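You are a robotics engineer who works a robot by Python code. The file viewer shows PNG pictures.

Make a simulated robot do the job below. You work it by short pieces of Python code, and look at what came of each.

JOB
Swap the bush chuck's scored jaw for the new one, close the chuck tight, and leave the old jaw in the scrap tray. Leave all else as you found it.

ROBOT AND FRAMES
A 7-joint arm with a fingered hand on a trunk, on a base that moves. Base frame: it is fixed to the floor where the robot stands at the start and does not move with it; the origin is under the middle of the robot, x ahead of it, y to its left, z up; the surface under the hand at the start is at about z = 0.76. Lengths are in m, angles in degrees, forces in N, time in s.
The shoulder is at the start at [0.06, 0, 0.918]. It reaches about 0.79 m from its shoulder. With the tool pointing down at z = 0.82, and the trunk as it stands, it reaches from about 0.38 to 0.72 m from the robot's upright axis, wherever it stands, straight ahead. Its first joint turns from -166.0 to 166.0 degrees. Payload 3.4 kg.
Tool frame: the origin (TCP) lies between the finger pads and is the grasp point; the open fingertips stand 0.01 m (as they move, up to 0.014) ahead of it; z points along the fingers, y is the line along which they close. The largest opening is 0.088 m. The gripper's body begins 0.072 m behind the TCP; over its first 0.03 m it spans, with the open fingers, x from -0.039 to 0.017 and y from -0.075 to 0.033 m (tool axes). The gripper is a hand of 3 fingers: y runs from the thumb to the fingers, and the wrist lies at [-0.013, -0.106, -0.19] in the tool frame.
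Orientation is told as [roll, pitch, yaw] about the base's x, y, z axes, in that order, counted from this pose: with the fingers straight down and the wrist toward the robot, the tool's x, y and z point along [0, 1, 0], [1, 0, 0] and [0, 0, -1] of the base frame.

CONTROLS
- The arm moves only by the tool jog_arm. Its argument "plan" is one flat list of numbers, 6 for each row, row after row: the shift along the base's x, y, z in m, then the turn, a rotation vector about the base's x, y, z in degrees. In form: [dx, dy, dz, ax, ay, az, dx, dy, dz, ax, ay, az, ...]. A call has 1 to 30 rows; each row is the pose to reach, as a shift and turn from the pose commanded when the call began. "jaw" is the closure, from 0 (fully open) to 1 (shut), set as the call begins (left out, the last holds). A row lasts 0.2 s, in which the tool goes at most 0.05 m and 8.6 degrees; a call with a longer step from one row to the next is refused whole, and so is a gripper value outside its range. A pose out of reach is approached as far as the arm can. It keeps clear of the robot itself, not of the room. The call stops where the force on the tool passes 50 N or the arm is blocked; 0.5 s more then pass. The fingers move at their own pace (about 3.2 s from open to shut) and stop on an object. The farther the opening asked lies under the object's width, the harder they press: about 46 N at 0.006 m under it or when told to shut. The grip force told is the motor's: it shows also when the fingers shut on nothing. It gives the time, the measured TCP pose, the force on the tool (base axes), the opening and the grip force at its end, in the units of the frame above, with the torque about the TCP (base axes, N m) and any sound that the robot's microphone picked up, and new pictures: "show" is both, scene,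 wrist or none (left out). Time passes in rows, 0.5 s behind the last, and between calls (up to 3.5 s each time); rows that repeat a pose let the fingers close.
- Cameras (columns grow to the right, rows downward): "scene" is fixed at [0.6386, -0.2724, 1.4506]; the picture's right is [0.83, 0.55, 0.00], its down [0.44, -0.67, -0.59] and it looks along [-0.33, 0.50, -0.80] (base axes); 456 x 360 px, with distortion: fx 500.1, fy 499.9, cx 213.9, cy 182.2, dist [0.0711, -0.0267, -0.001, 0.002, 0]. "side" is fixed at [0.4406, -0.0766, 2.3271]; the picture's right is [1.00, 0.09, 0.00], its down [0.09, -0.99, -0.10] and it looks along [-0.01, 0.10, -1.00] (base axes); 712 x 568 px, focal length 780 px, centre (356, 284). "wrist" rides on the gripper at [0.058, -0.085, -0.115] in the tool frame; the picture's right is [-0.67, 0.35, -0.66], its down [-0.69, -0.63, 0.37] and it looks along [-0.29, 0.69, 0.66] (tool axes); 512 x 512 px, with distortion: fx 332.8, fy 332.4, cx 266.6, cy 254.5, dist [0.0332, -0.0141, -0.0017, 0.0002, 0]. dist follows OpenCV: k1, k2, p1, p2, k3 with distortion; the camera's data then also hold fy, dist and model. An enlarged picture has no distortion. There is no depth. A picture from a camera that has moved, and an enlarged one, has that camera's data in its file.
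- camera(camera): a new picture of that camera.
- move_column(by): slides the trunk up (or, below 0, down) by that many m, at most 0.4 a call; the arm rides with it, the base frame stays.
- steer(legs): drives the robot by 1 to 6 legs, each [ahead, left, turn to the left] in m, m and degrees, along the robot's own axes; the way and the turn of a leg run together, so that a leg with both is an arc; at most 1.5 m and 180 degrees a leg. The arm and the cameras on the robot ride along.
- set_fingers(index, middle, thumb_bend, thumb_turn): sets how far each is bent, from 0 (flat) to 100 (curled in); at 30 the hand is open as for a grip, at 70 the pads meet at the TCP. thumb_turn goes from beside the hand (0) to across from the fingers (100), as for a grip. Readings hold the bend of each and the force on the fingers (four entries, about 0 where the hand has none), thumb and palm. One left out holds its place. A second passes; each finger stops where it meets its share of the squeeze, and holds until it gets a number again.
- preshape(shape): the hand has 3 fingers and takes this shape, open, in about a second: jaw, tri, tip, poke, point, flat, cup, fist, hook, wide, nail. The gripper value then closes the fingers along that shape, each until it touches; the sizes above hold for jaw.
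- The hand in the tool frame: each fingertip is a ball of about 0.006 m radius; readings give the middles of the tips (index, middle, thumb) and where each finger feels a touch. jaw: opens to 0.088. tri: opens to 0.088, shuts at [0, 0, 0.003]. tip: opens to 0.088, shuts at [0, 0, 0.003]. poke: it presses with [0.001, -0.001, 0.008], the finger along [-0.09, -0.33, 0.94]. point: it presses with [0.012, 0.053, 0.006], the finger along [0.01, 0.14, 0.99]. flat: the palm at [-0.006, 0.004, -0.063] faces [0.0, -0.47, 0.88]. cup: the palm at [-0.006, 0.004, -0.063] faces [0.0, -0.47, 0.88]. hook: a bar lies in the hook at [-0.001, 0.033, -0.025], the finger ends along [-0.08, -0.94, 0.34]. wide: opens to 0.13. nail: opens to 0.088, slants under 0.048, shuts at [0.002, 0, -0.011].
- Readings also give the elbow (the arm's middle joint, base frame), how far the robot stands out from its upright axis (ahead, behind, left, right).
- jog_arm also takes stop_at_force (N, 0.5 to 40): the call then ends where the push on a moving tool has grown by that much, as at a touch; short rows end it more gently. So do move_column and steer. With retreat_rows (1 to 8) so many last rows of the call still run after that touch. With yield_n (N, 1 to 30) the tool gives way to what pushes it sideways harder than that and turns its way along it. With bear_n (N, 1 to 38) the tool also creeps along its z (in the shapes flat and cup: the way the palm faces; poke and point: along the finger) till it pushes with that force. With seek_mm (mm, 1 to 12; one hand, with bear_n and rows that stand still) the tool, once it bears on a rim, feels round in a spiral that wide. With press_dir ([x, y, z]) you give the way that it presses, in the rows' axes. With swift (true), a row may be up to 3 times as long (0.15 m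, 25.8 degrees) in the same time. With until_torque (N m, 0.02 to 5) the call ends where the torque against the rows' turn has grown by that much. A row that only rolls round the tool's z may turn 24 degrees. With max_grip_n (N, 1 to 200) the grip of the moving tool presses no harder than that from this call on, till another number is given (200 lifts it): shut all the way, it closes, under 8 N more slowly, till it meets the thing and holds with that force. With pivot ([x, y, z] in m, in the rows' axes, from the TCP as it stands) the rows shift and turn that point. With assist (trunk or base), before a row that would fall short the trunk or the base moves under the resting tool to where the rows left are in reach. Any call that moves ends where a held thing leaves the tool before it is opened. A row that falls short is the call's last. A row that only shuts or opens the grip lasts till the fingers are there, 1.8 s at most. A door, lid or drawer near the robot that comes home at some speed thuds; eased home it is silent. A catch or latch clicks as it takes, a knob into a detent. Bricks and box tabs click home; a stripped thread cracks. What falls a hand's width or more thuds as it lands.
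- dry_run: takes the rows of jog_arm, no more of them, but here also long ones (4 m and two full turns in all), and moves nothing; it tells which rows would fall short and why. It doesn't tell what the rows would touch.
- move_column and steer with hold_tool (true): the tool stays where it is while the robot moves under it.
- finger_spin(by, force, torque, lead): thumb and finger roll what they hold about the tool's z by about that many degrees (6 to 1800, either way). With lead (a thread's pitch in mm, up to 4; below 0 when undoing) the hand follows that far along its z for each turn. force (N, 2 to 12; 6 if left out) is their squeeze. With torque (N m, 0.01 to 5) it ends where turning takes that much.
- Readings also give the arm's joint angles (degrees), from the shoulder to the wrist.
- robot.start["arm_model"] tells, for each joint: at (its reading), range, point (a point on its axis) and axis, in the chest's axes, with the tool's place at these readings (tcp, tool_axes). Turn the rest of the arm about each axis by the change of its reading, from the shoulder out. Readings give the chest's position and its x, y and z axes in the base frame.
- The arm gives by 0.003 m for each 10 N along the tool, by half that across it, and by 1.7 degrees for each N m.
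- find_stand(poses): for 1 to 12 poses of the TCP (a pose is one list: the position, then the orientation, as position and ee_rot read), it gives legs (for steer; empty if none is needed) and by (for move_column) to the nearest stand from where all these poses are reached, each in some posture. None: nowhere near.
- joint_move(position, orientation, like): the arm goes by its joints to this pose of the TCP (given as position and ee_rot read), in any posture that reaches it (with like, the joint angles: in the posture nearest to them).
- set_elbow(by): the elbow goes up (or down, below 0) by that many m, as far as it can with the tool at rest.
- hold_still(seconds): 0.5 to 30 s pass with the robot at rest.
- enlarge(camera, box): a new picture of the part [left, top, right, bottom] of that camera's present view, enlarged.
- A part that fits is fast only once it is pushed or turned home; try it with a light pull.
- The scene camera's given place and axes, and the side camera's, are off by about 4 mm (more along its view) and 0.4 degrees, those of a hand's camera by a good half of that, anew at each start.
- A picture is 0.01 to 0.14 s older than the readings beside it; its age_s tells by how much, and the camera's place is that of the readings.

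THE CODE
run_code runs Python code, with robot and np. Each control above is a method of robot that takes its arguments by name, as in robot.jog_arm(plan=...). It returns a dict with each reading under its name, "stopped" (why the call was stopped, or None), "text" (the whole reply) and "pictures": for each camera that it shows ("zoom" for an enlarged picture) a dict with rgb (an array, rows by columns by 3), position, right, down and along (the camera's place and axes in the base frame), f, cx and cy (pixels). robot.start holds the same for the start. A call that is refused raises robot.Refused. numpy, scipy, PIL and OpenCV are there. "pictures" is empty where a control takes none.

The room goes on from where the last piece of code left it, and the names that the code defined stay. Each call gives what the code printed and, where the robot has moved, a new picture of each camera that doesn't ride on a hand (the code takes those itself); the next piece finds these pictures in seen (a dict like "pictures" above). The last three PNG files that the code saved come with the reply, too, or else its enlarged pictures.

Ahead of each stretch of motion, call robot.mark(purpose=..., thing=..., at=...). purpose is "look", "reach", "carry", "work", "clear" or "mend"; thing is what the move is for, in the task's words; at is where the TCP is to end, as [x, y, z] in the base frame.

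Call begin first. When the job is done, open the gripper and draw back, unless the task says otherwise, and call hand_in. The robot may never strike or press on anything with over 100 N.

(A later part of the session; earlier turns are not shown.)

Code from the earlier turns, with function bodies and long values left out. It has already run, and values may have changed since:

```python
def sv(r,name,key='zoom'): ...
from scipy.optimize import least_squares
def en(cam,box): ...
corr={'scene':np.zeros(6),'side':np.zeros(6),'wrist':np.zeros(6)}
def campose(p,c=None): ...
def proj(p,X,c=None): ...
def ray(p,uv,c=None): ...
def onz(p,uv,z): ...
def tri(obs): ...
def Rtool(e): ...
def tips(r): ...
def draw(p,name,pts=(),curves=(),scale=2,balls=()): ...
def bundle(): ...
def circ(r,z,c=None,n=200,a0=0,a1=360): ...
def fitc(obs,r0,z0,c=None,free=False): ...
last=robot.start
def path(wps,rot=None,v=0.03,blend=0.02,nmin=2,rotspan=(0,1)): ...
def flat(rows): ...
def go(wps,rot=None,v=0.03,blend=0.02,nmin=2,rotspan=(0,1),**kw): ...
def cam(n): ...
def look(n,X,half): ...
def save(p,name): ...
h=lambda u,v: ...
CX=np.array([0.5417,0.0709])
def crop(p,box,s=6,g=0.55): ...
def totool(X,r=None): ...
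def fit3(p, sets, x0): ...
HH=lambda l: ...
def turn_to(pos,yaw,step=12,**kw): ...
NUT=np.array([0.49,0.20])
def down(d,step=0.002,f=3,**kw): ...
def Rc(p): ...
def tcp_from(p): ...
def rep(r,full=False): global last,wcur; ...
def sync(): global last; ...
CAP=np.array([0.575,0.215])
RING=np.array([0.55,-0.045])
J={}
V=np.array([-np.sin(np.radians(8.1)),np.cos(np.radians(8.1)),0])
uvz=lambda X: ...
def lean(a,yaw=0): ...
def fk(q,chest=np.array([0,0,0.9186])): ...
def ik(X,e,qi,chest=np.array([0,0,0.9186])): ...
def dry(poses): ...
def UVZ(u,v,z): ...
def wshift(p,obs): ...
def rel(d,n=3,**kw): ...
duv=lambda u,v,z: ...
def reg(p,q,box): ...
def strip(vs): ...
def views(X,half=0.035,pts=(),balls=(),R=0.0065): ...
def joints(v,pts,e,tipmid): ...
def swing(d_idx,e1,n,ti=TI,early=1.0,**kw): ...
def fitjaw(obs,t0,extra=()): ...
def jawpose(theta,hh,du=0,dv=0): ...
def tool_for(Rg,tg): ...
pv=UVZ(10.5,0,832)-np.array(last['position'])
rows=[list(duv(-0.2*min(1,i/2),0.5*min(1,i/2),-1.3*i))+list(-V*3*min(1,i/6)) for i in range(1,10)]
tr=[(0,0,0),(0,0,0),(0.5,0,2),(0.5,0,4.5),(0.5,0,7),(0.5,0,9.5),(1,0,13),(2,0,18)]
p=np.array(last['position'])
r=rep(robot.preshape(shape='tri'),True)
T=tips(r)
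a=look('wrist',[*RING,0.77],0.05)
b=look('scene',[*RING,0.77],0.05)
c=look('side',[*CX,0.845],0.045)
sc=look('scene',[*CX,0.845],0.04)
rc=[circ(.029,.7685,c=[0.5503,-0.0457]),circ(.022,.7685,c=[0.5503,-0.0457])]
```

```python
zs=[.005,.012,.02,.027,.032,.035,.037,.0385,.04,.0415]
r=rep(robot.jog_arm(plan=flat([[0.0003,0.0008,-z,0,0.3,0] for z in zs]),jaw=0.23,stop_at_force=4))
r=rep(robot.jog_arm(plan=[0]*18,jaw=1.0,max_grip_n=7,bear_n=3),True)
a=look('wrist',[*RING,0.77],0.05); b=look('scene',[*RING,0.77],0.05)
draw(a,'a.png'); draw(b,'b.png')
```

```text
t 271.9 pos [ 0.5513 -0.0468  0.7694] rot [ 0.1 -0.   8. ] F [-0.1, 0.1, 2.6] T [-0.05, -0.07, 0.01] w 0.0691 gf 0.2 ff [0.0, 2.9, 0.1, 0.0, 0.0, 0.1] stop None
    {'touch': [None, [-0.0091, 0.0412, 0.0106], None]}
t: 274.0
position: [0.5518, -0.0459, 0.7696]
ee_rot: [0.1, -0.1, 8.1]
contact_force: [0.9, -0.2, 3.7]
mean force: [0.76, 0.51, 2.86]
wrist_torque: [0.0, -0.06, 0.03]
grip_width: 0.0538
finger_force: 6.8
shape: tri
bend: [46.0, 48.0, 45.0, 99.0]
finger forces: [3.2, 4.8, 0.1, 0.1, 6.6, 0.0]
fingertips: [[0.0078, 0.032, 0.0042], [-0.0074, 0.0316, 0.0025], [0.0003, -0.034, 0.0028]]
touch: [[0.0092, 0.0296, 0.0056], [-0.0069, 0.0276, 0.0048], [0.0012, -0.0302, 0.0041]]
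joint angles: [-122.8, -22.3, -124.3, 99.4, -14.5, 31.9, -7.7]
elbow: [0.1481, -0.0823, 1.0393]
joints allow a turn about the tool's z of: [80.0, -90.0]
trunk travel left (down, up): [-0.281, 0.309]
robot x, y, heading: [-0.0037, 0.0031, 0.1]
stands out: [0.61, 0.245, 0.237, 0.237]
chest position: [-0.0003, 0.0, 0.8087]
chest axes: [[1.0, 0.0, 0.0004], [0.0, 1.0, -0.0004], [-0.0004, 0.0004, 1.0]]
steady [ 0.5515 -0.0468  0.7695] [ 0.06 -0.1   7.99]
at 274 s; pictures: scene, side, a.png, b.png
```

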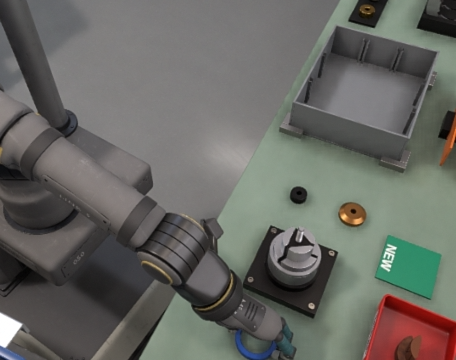

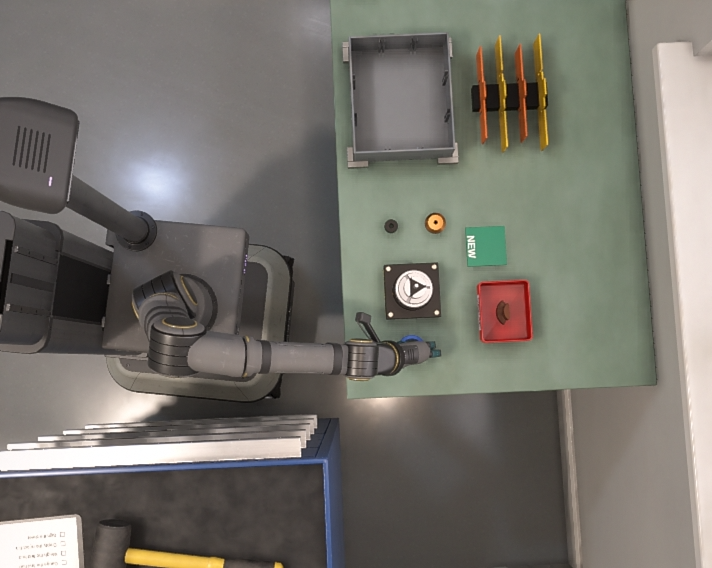

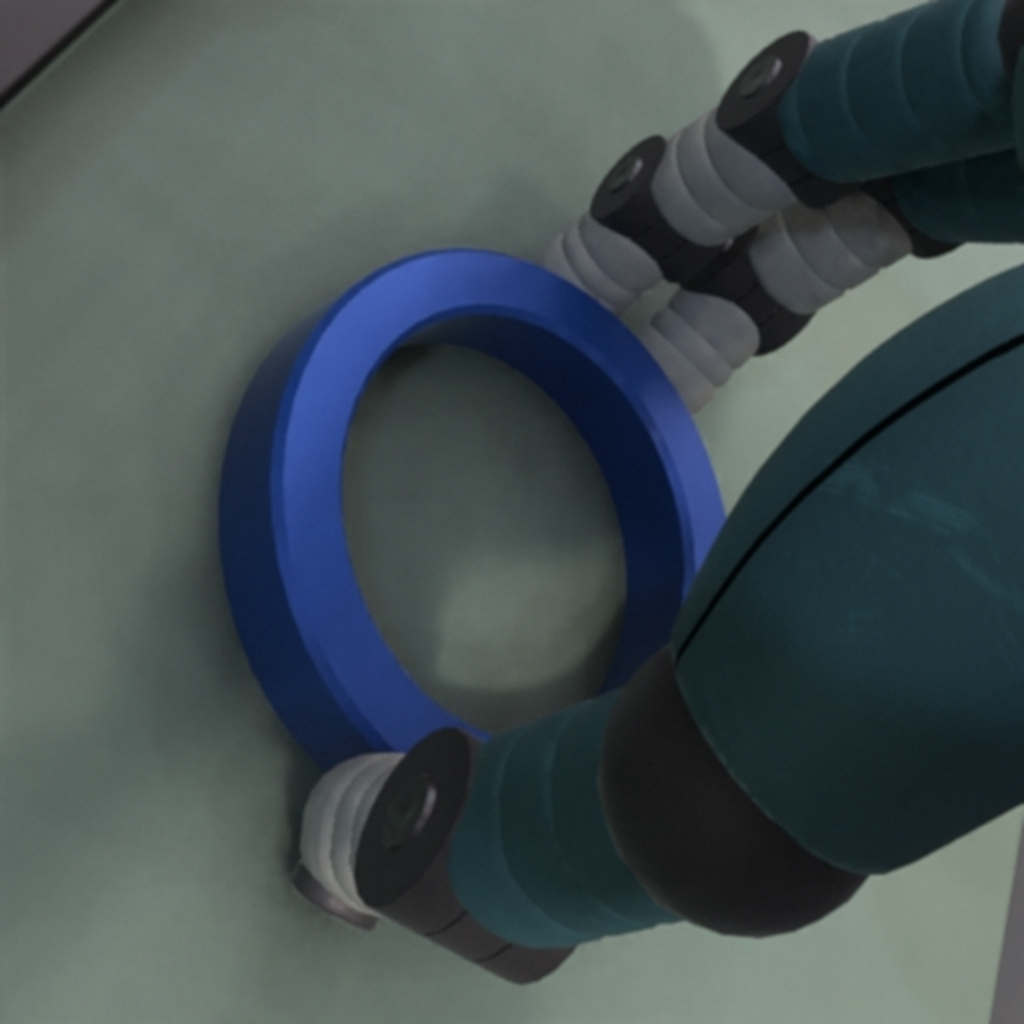

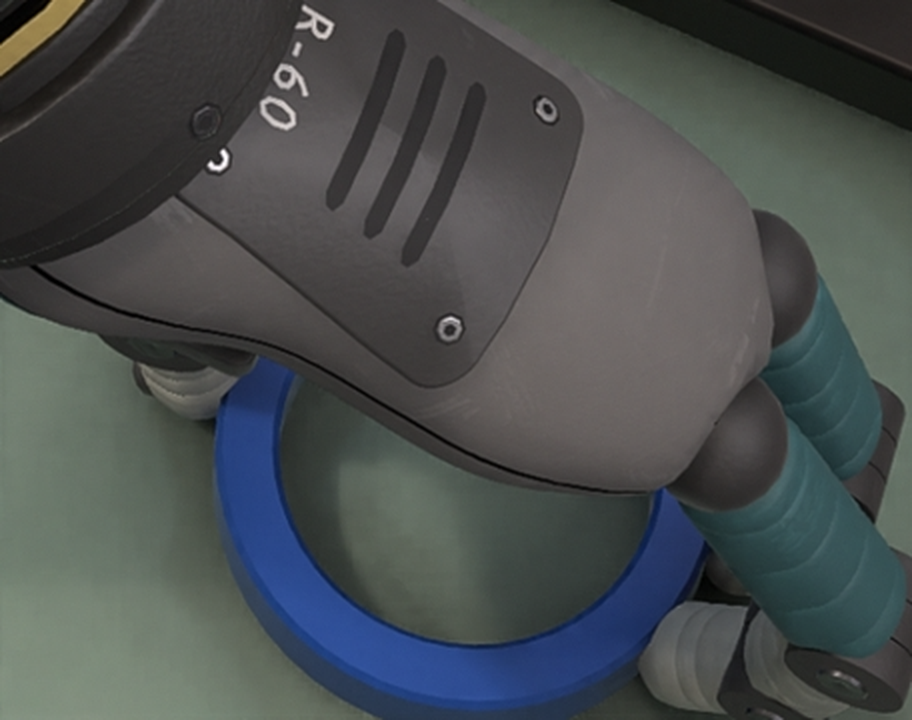

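```python
print(RING, CAP, NUT, CX)
T=tips(last); print(T)
vs=views(np.array([0.5515,-0.0468,0.766]),0.05,pts=[np.array(last['position'])],balls=T)
ps=cam('scene'); save(ps,'d.png')
```

```text
[ 0.55  -0.045] [0.575 0.215] [0.49 0.2 ] [0.5417 0.0709]
[[ 0.5821 -0.0346  0.7653]
 [ 0.5838 -0.0498  0.767 ]
 [ 0.5178 -0.0512  0.7666]]
at 274 s; pictures: b.png, c.png, d.png
```

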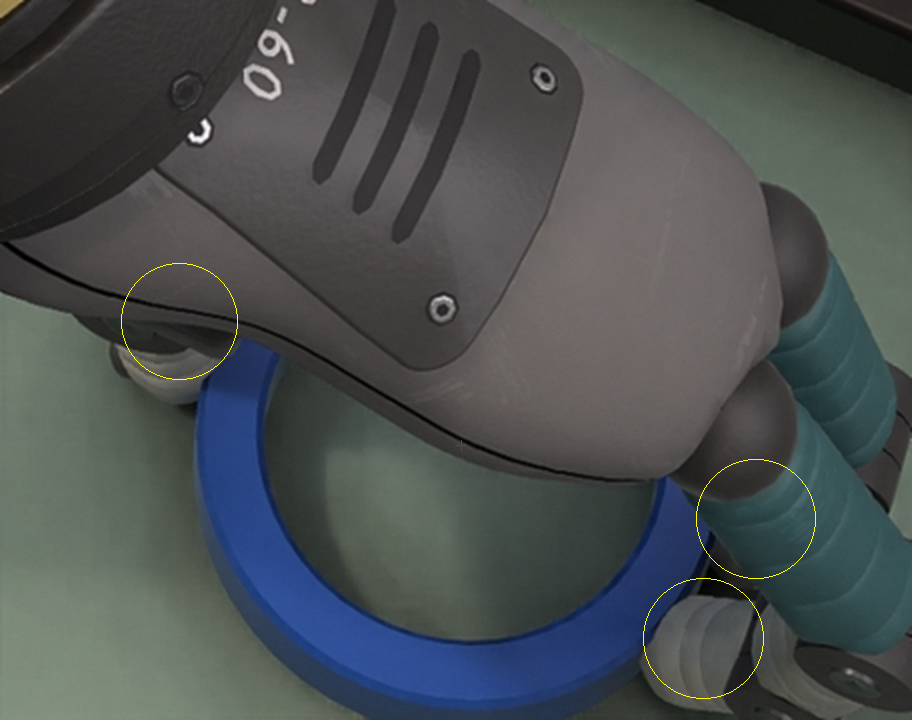

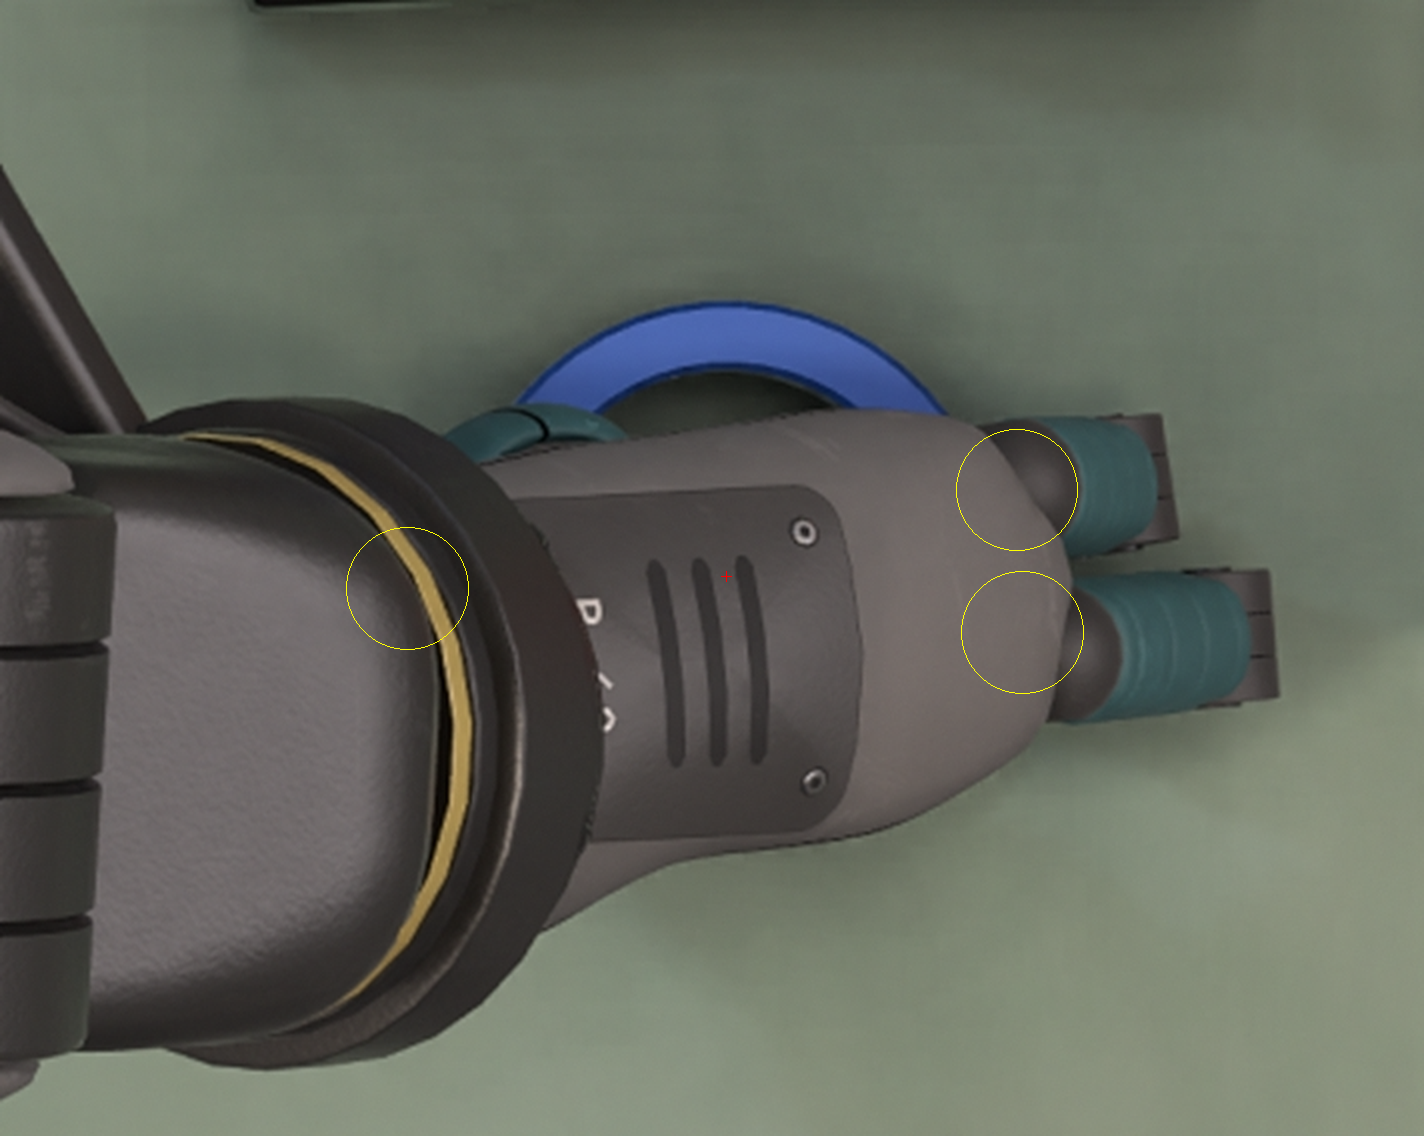

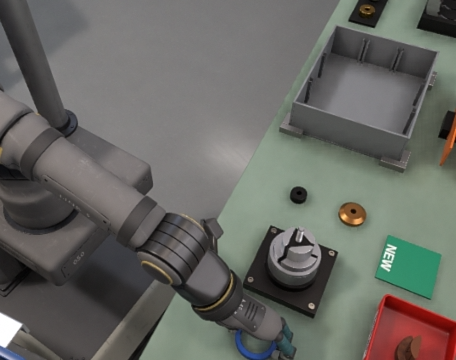

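```python
pw0=look('wrist',np.array([0.5515,-0.0468,0.766]),0.05)
rc=np.array([0.5505,-0.0468])
draw(pw0,'a.png',curves=[circ(0.029,0.7685,c=rc),circ(0.022,0.7685,c=rc),circ(0.029,0.760,c=rc),circ(0.022,0.760,c=rc)])
print(pw0['rgb'].shape, pw0['f'],pw0['cx'],pw0['cy'])
print(corr)
```

```text
(512, 512, 3) 791.7 302.1 101.0
{'scene': array([-0.0048,  0.0003, -0.0007, -0.002 , -0.0034, -0.0019]), 'side': array([-0.0009, -0.0013, -0.002 , -0.0005,  0.0018, -0.0019]), 'wrist': array([-0.0008, -0.0012, -0.0032,  0.0053,  0.0095,  0.0046])}
at 274 s; pictures: a.png
```

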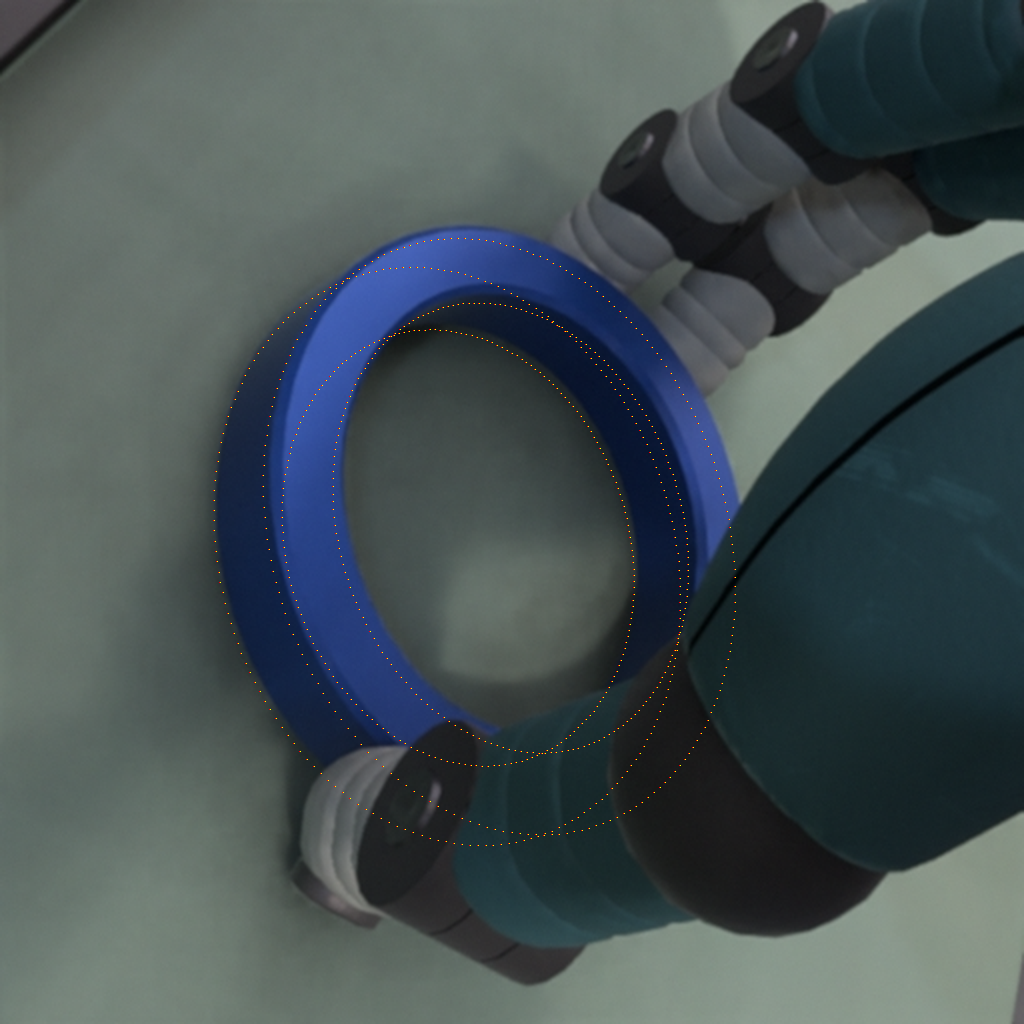

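```python
robot.mark(purpose="carry",thing="the chuck's ring",at=[0.5417,0.0709,0.841])
r=rep(robot.move_column(by=0.11),full=True)
pw1=look('wrist',np.array(last['position'])+[0,0,-0.0035],0.05); save(pw1,'a.png')
```

```text
t: 276.1
position: [0.5512, -0.0466, 0.8779]
ee_rot: [0.1, 0.1, 8.1]
contact_force: [-0.1, 0.4, -1.6]
wrist_torque: [0.0, -0.03, -0.01]
grip_width: 0.0541
finger_force: 6.9
shape: tri
bend: [46.0, 48.0, 44.0, 99.0]
finger forces: [2.3, 3.8, 0.0, 0.1, 6.1, 0.0]
fingertips: [[0.0075, 0.0323, 0.0045], [-0.0071, 0.0302, 0.0027], [0.0003, -0.034, 0.0028]]
touch: [[0.0068, 0.027, 0.0039], [-0.0057, 0.0263, 0.0038], [0.0004, -0.029, 0.0033]]
joint angles: [-122.9, -22.4, -124.3, 99.4, -14.7, 32.0, -7.6]
elbow: [0.1478, -0.0836, 1.1518]
trunk travel left (down, up): [-0.391, 0.199]
robot x, y, heading: [-0.0037, 0.0031, 0.1]
stands out: [0.61, 0.245, 0.237, 0.237]
chest position: [-0.0, 0.0004, 0.9163]
chest axes: [[1.0, 0.0, 0.0002], [0.0, 1.0, -0.0003], [-0.0002, 0.0003, 1.0]]
steady [ 0.5514 -0.0465  0.8783] [0.08 0.06 8.08]
at 276 s; pictures: scene, side, a.png
```

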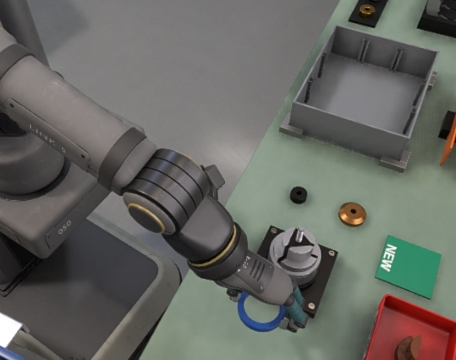

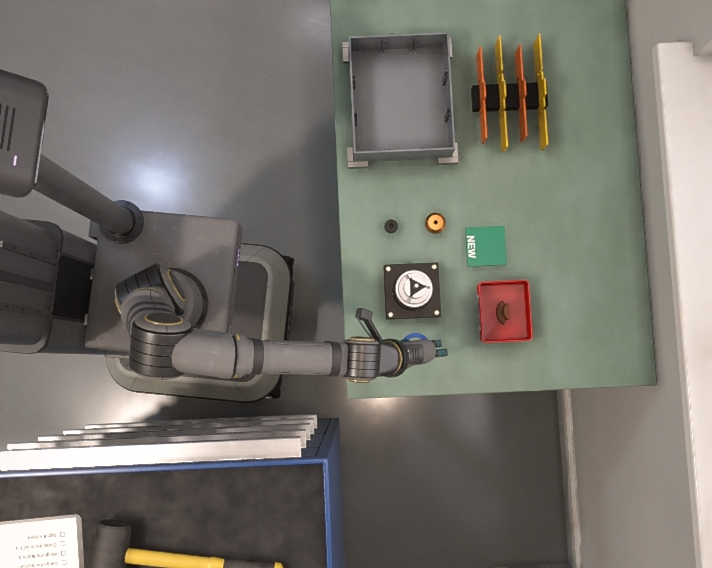

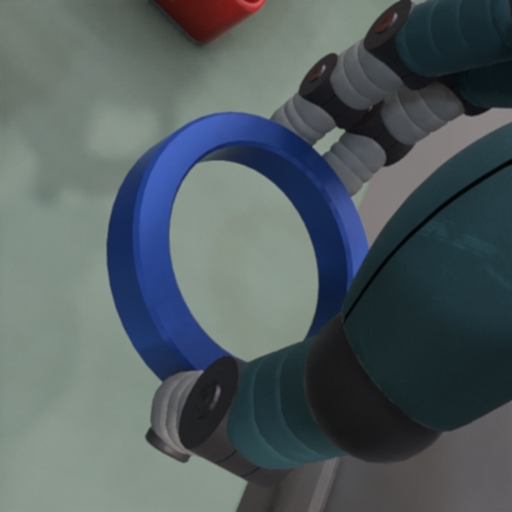

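```python
go([[0.549,-0.02,0.910],[0.542,0.0712,0.910],[0.542,0.0712,0.872]],rot=[0,0,8],v=0.025,blend=0.02)
T=tips(last)
vs=views(np.array([0.5417,0.0709,0.858]),0.045)
```

```text
t 278.6 pos [0.5414 0.072  0.8725] rot [0.1 0.1 8. ] F [0.5, -0.1, -0.4] T [-0.02, 0.01, 0.0] w 0.0545 gf 6.8 ff [2.7, 3.5, 0.0, 0.0, 6.0, 0.0] stop None
    {'touch': [[0.0067, 0.0272, 0.0037], [-0.0058, 0.0271, 0.0037], [-0.0003, -0.0291, 0.0031]]}
at 279 s; pictures: scene, side, a.png, b.png, c.png
```

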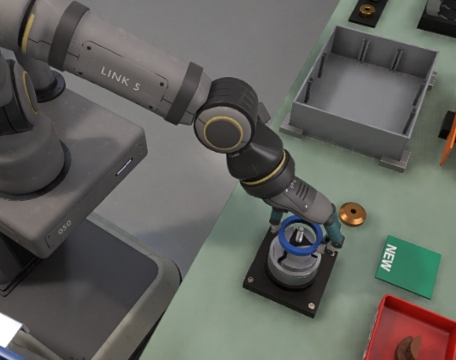

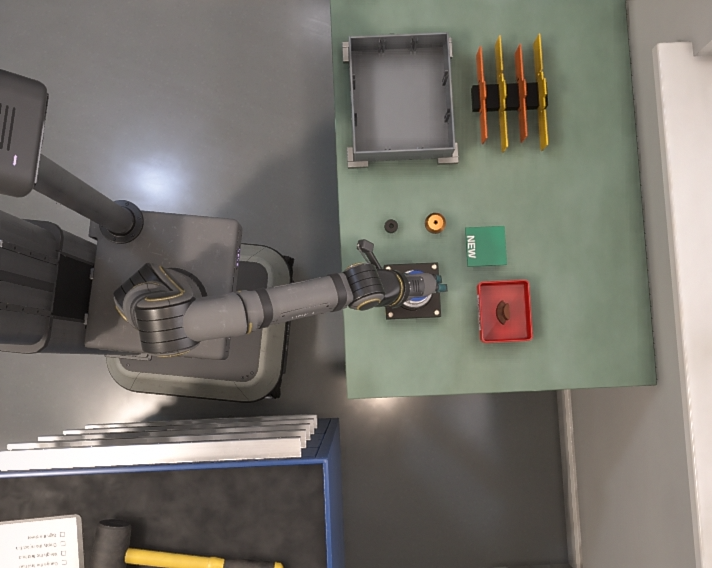

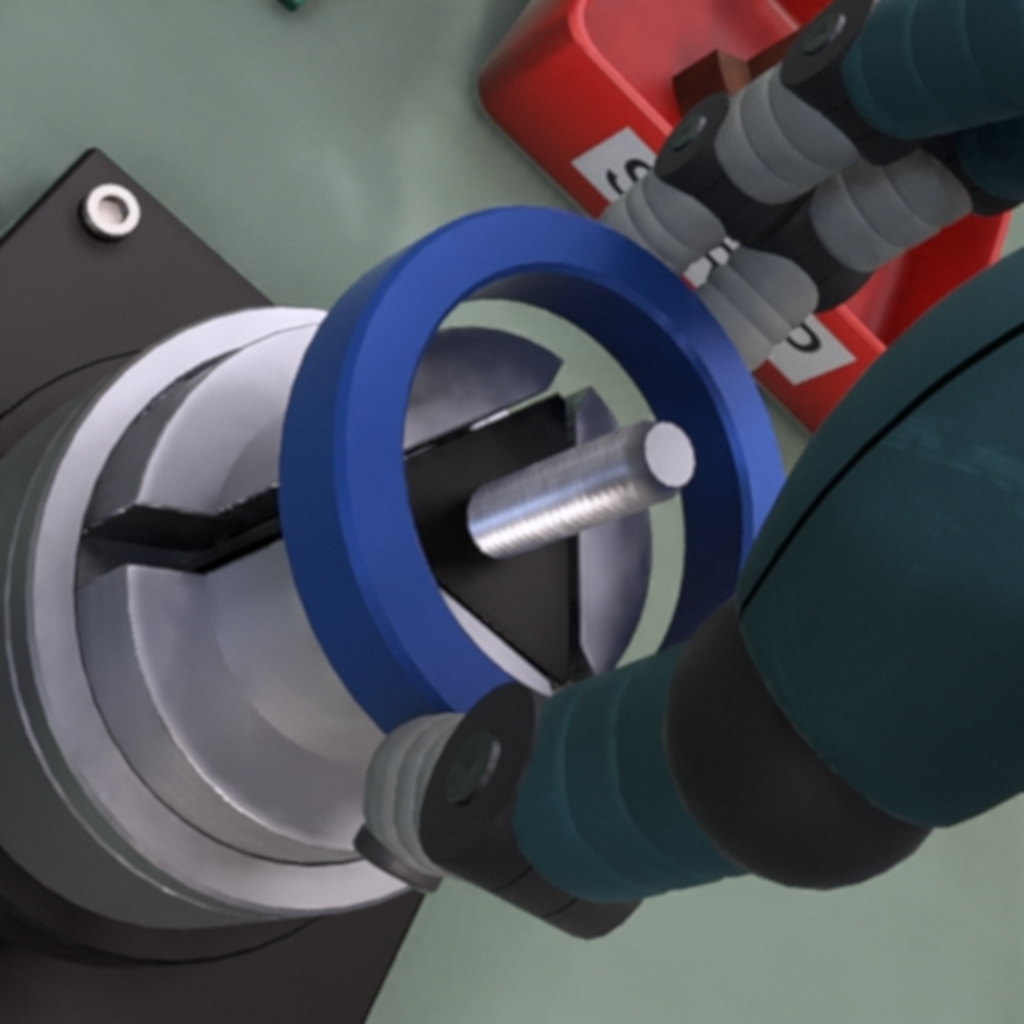

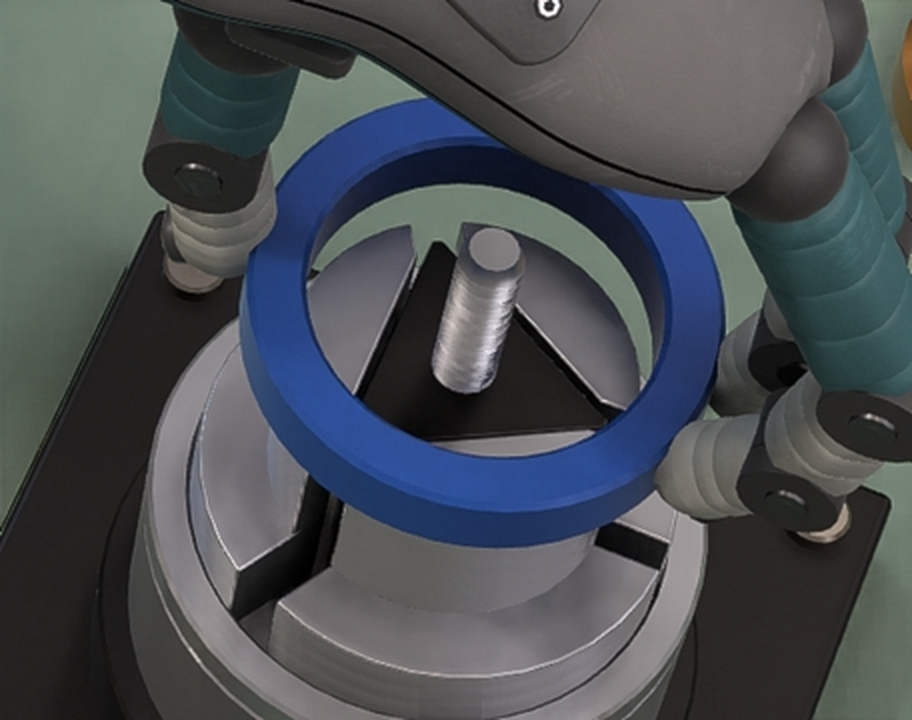

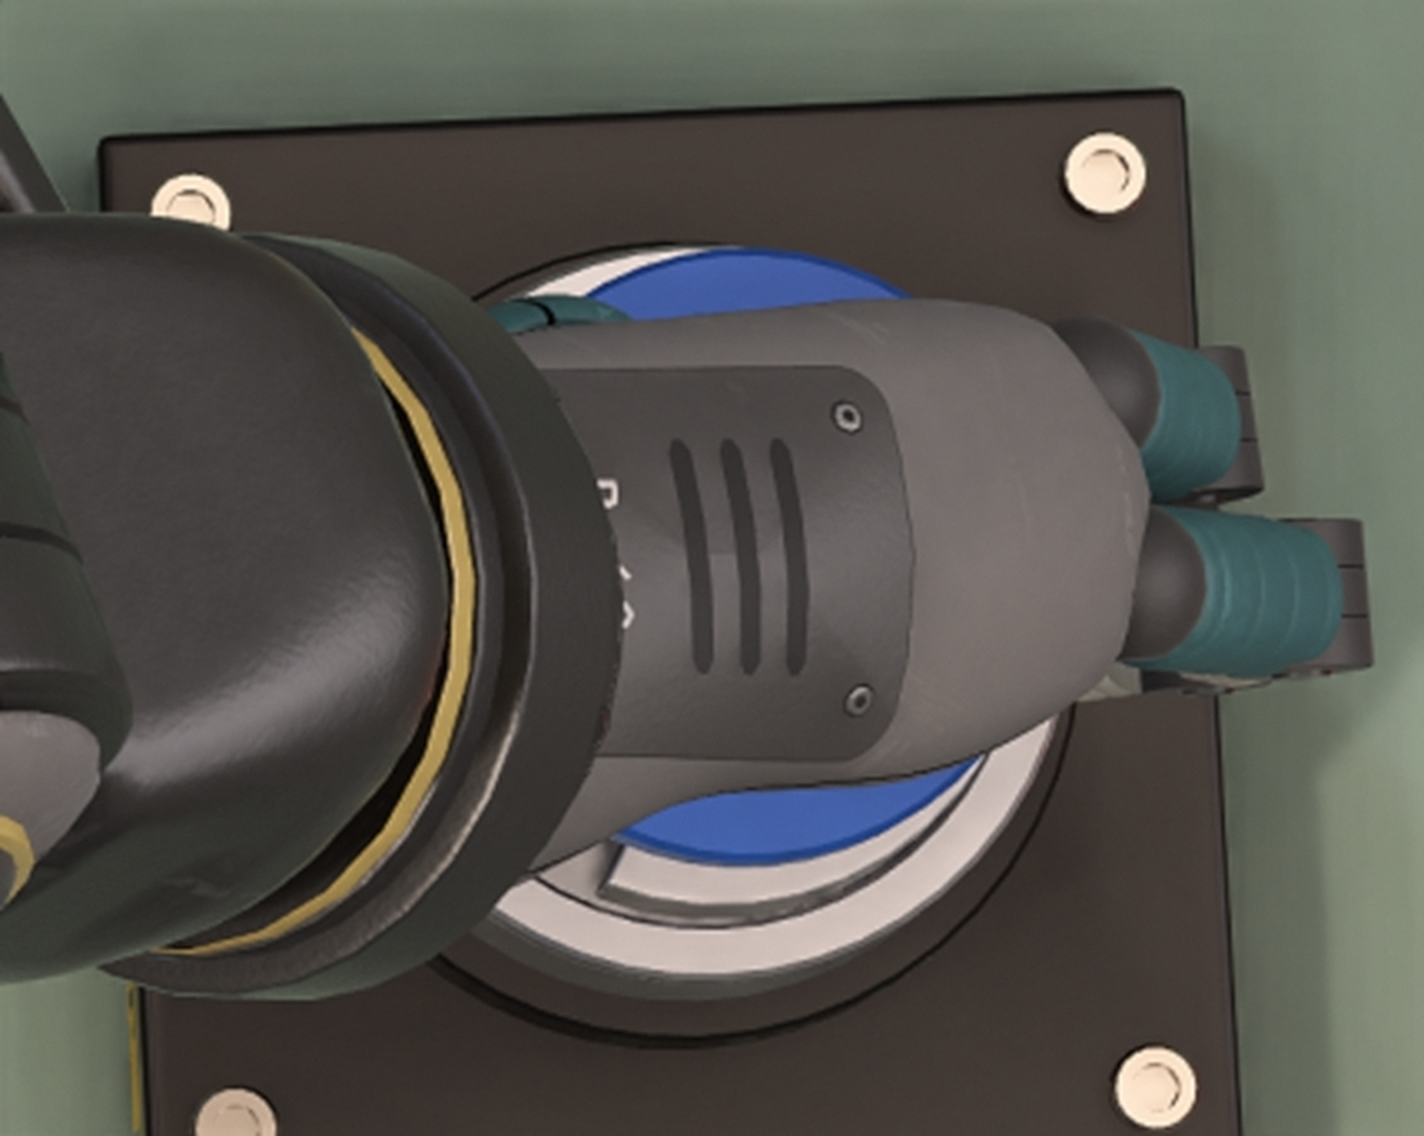

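```python
import cv2
from scipy import ndimage as ndi
def blue_edges(p,thr=None):
    a=p['rgb'].astype(float); b=(a[...,2]-a[...,0])/(a.sum(-1)+30)
    b=cv2.resize(b,None,fx=3,fy=3,interpolation=cv2.INTER_CUBIC); g=cv2.resize((a[...,2]-a[...,1])/(a.sum(-1)+30),None,fx=3,fy=3,interpolation=cv2.INTER_CUBIC)
    m=((b>0.14)&(g>0.085)).astype(np.uint8)
    cs,_=cv2.findContours(m,cv2.RETR_LIST,cv2.CHAIN_APPROX_NONE)
    P=np.vstack([c[:,0,:] for c in cs if len(c)>200]).astype(float)
    return ((P+0.5)/3-0.5)[::20]
def rays(p,P):
    o,R=campose(p,None); d=np.c_[(P[:,0]-p['cx'])/p['f'],(P[:,1]-p['cy'])/p['f'],np.ones(len(P))]@R.T
    return o,d/np.linalg.norm(d,axis=1)[:,None]
def ringsdf(X,c,n,ri=0.0217,ro=0.029,H=0.009,ch=0.0008):
    q=X-c; z=q@n; r=np.linalg.norm(q-z[...,None]*n,axis=-1)
    a=np.abs(r-(ri+ro)/2)-(ro-ri)/2; b=np.abs(z)-H/2
    return np.maximum(np.maximum(a,b),(a+b+ch)/np.sqrt(2))
def silres(o,d,c,n,**k):
    t0=((c-o)@d.T); t=t0[:,None]+np.linspace(-0.034,0.034,545)[None]
    return ringsdf(o+t[...,None]*d[:,None,:],c,n,**k).min(1)
def fitring(ps,x0,shifts=None,shape=False):
    E=[rays(p,blue_edges(p)) for p in ps]
    if shifts is not None: E=[(o+s,d) for (o,d),s in zip(E,shifts)]
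    def res(x):
        n=np.array([x[3]*30,x[4]*30,1]); n/=np.linalg.norm(n)
        k=dict(ri=x[5],ro=x[6],H=x[7]) if shape else {}
        return np.concatenate([silres(o,d,x[:3],n,**k) for o,d in E])
    x=list(x0)+[0,0]+([0.0217,0.029,0.009] if shape else [])
    for fs in (0.001,0.0002):
        s=least_squares(res,x,x_scale=.001,loss='cauchy',f_scale=fs,diff_step=None,jac='2-point'); x=s.x
    return x,np.mean(np.abs(s.fun)<0.0003)
pw,psn,psd=vs
sh,e=wshift(pw,[(np.r_[CX,0.885],(668,455)),(J['core+'],(562,393))]) if False else (None,None)
print({k:np.round(v,4) for k,v in J.items()})
x,q=fitring([psn,psd],[0.5417,0.0709,0.867],shape=True); print(x.round(5),np.degrees(x[3:5]*30),q)
x2,q=fitring([pw],[0.5417,0.0709,0.867],shape=False); print(x2.round(5),np.degrees(x2[3:5]*30),q)
cv=lambda x:[circ(r_,x[2]+dz,c=x[:2]) for r_ in (0.0217,0.029) for dz in (-0.0045,0.0045)]
draw(psn,'b.png',pts=list(J.values()),curves=cv(x)+[circ(0.0213,0.858),circ(0.004,0.856)])
draw(pw,'a.png',pts=list(J.values()),curves=cv(x2)+[circ(0.0213,0.858),circ(0.004,0.856)])
```

```text
{'o_top+': array([0.5268, 0.0853, 0.8582]), 'o_top-': array([0.5316, 0.0522, 0.8579]), 'o_in+': array([0.5298, 0.0818, 0.8573]), 'o_in-': array([0.5334, 0.0563, 0.8579]), 'o_sh-': array([0.5281, 0.0446, 0.8306]), 'n1_top': array([0.531 , 0.0885, 0.8585]), 'n2_top': array([0.5366, 0.0503, 0.8582]), 'n1b': array([0.5616, 0.0761, 0.8583]), 'n2b': array([0.5622, 0.071 , 0.8579]), 'n2sh': array([0.5333, 0.042 , 0.8318]), 'core+': array([0.5303, 0.0853, 0.8568]), 'core-': array([0.535 , 0.0537, 0.856 ]), 'coreb': array([0.5603, 0.0735, 0.856 ]), 'stud': array([0.5418, 0.0708, 0.8845])}
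[0.5415 0.0716 0.8676 0.0019 0.0082 0.0285 0.0286 0.0404] [ 3.1907 14.1479] 1.0
[ 0.536   0.0738  0.8744  0.0015 -0.0008] [ 2.5015 -1.2812] 0.5180722891566265
at 279 s; pictures: b.png, a.png
```

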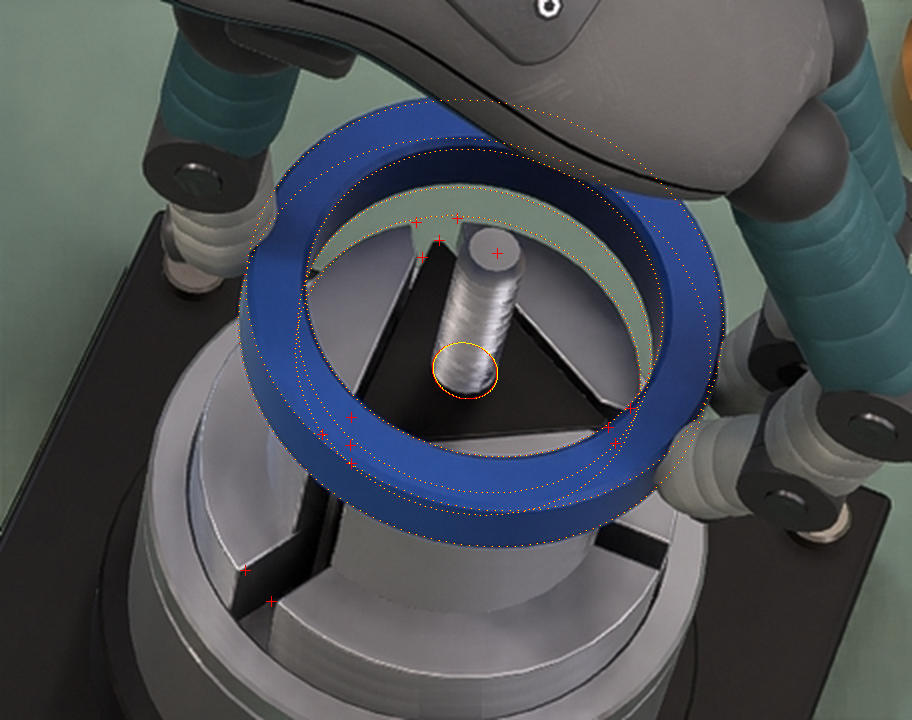

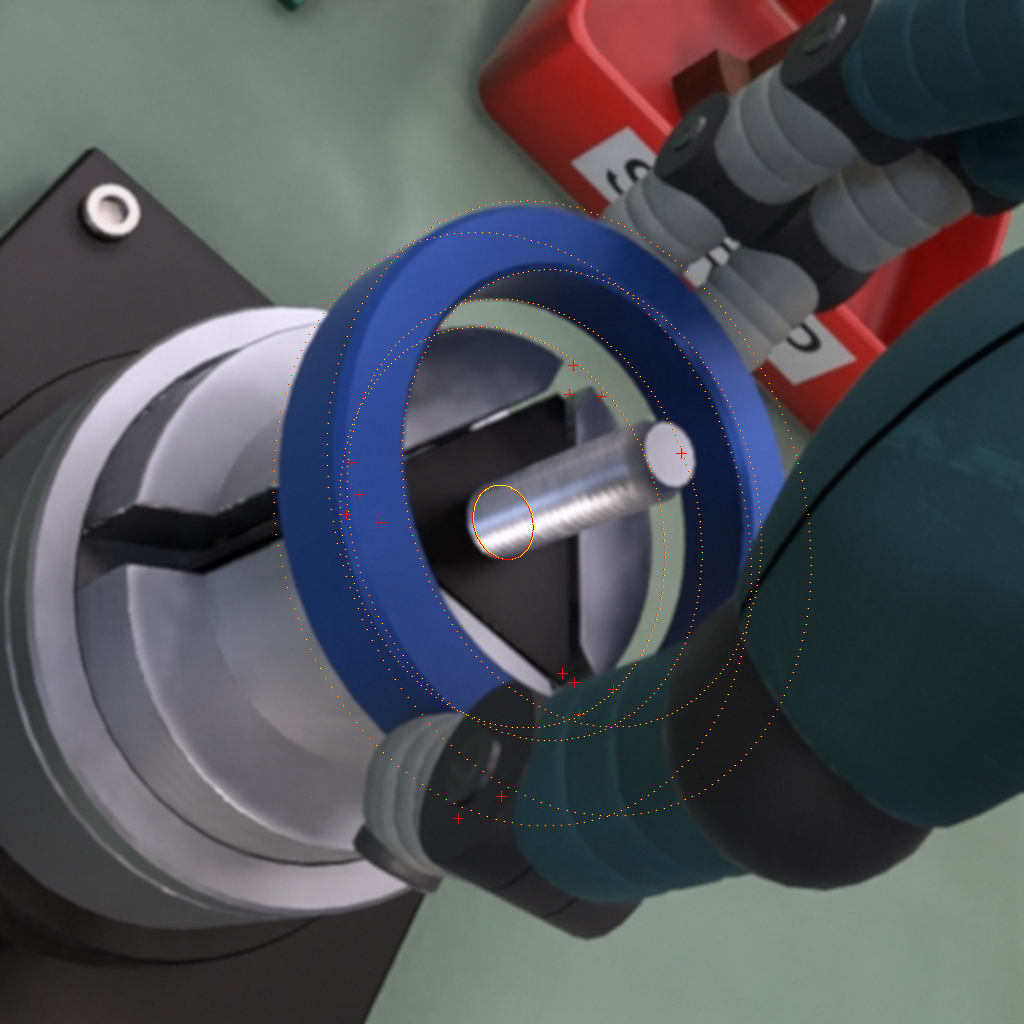

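```python
sh,e=wshift(pw,[(np.r_[CX,0.885],(669,455)),(J['coreb'],(562,394)),(J['n1b'],(565,361)),(J['n2b'],(593,389))]); print(sh,e)
for ps_,shs in (([psn,psd],None),([psn],None),([pw,psn],[sh,0]),([pw,psn,psd],[sh,0,0]),([pw],[sh])):
    x,q=fitring(ps_,[0.5415,0.0714,0.8676],shifts=shs); print(x.round(5),np.degrees(x[3:5]*30).round(1),round(q,2))
x,q=fitring([pw,psn,psd],[0.5415,0.0714,0.8676],shifts=[sh,0,0])
draw(psn,'b.png',curves=cv(x)+[circ(0.021,0.858),circ(0.004,0.856),circ(0.003,0.885)])
draw(pw,'a.png',curves=[c-sh for c in cv(x)+[circ(0.021,0.858),circ(0.004,0.856),circ(0.003,0.885),circ(0.031,0.8235)]])
draw(psd,'c.png',curves=cv(x)+[circ(0.031,0.8235),circ(0.035,0.8235)])
```

```text
[ 0.0006 -0.001   0.0004] [ 1.6 -2.5 -0.9 -0.6 -0.7  1.2 -0.4  2.4]
[ 0.5417  0.0716  0.8685 -0.0003 -0.0003] [-0.5 -0.6] 0.4
[ 0.5425  0.0684  0.8738 -0.      0.0004] [-0.1  0.7] 0.46
[ 0.5417  0.0715  0.8688 -0.0005 -0.0006] [-0.8 -1. ] 0.39
[ 0.5417  0.0716  0.8687 -0.0005 -0.0007] [-0.8 -1.2] 0.37
[ 0.5383  0.0726  0.8721  0.0008 -0.0019] [ 1.4 -3.2] 0.48
at 279 s; pictures: b.png, a.png, c.png
```

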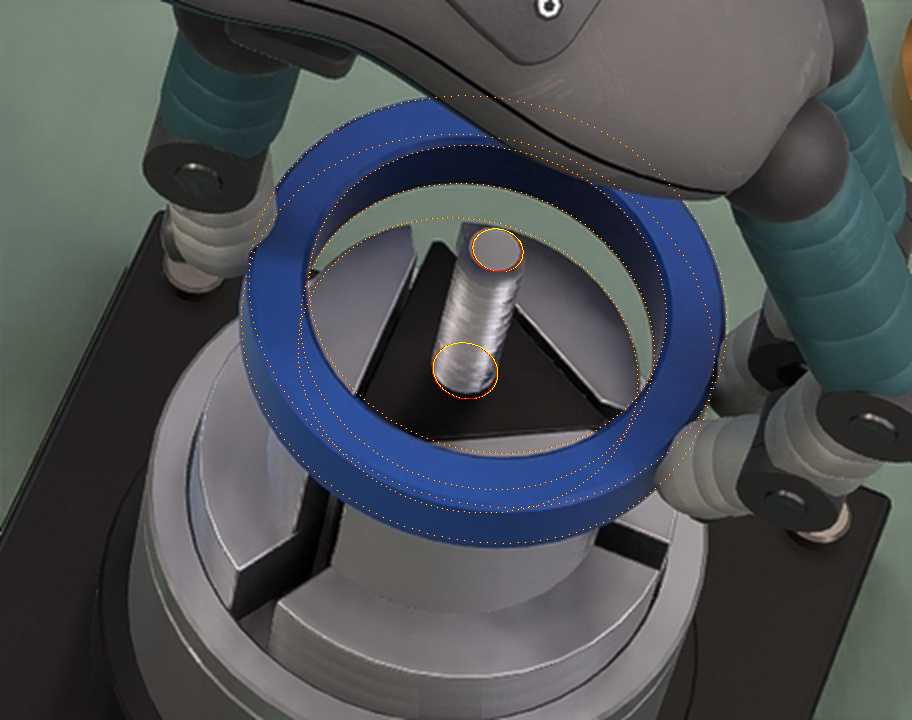

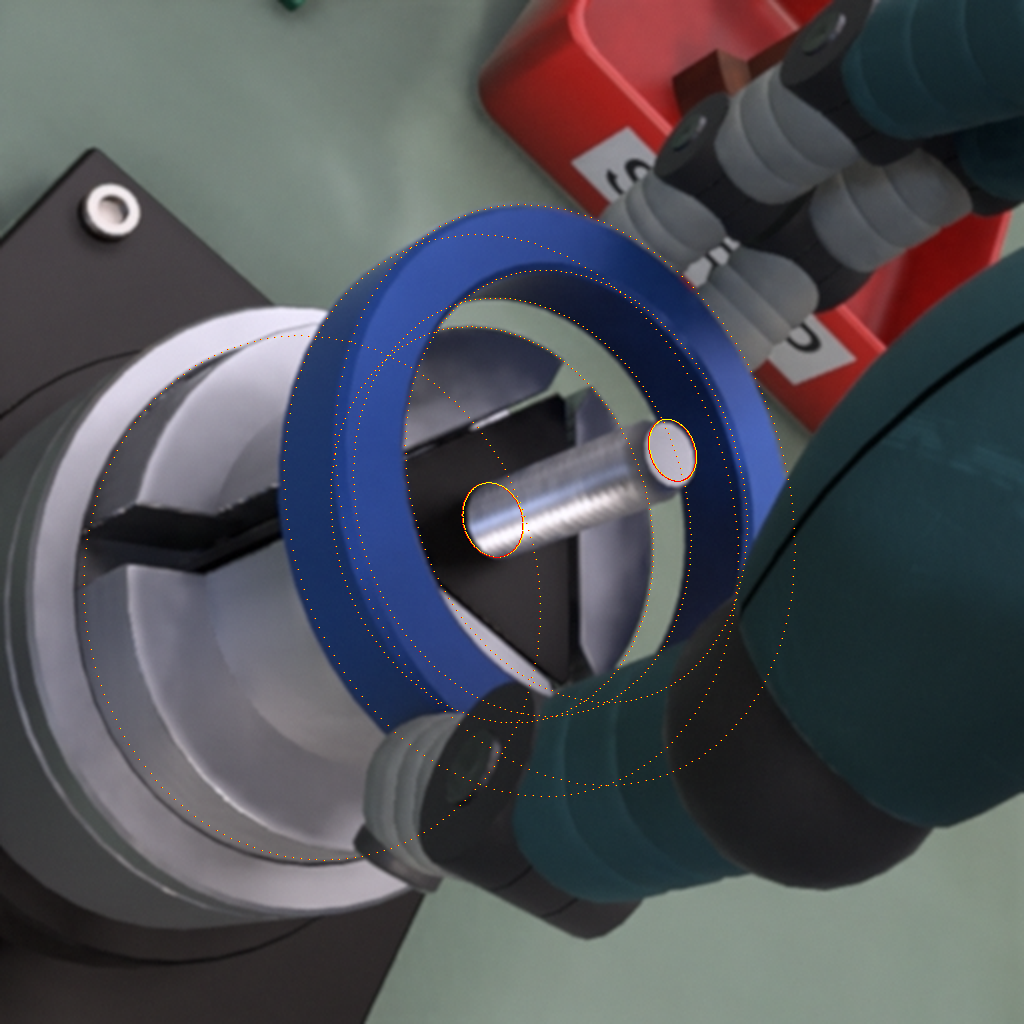

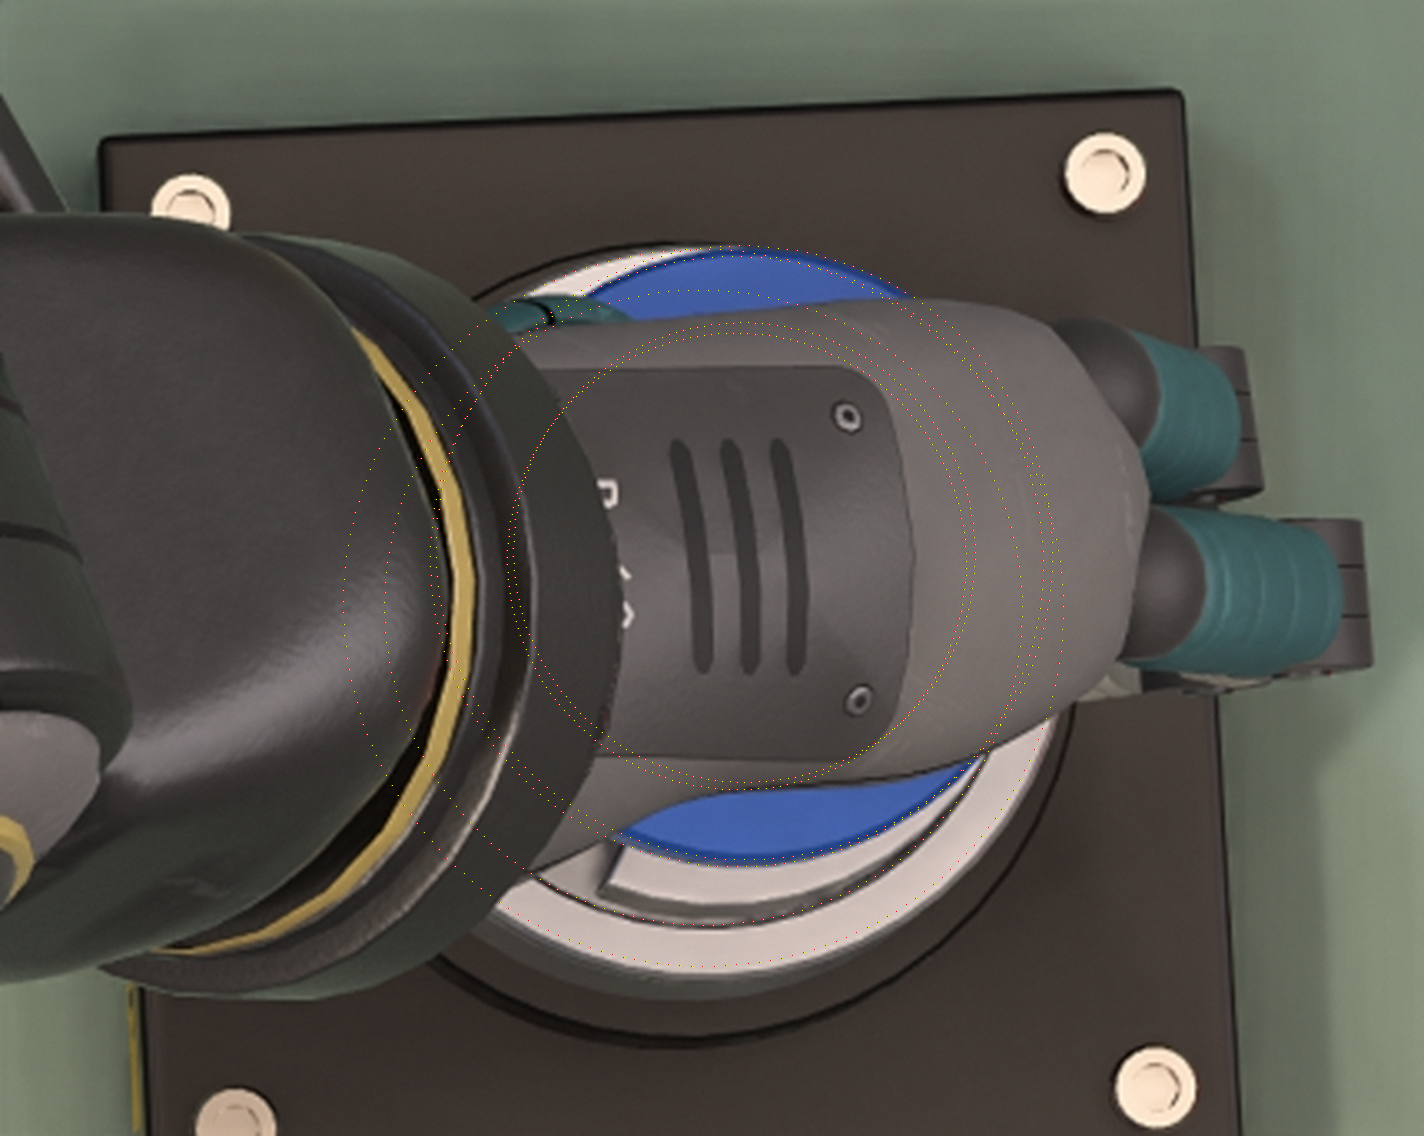

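```python
rows=[[0,-0.0008,-0.002,0,0,0]]+[[0,-0.0008,-z,0,0,0] for z in (0.004,0.0055,0.007,0.0085,0.010,0.012,0.015,0.018,0.021,0.024,0.027,0.029,0.031,0.0325,0.034,0.035)]
rep(robot.jog_arm(plan=flat(rows),stop_at_force=3))
vs=views(np.array([0.5417,0.0709,0.848]),0.045)
```

```text
t 280.3 pos [0.5414 0.0708 0.867 ] rot [0.1 0.1 8.1] F [0.4, 0.7, -0.8] T [-0.03, 0.0, 0.01] w 0.0544 gf 7.2 ff [2.3, 3.8, 0.1, 0.1, 6.2, 0.0] stop stopped in row 6: the force on the tool changed by as much as was asked; the commanded pose now lies on the row's line, as far along as the tool got
    {'touch': [[0.0068, 0.0271, 0.004], [-0.0064, 0.0254, 0.0033], [0.0004, -0.0303, 0.0033]]}
at 280 s; pictures: scene, side, a.png, b.png, c.png
```

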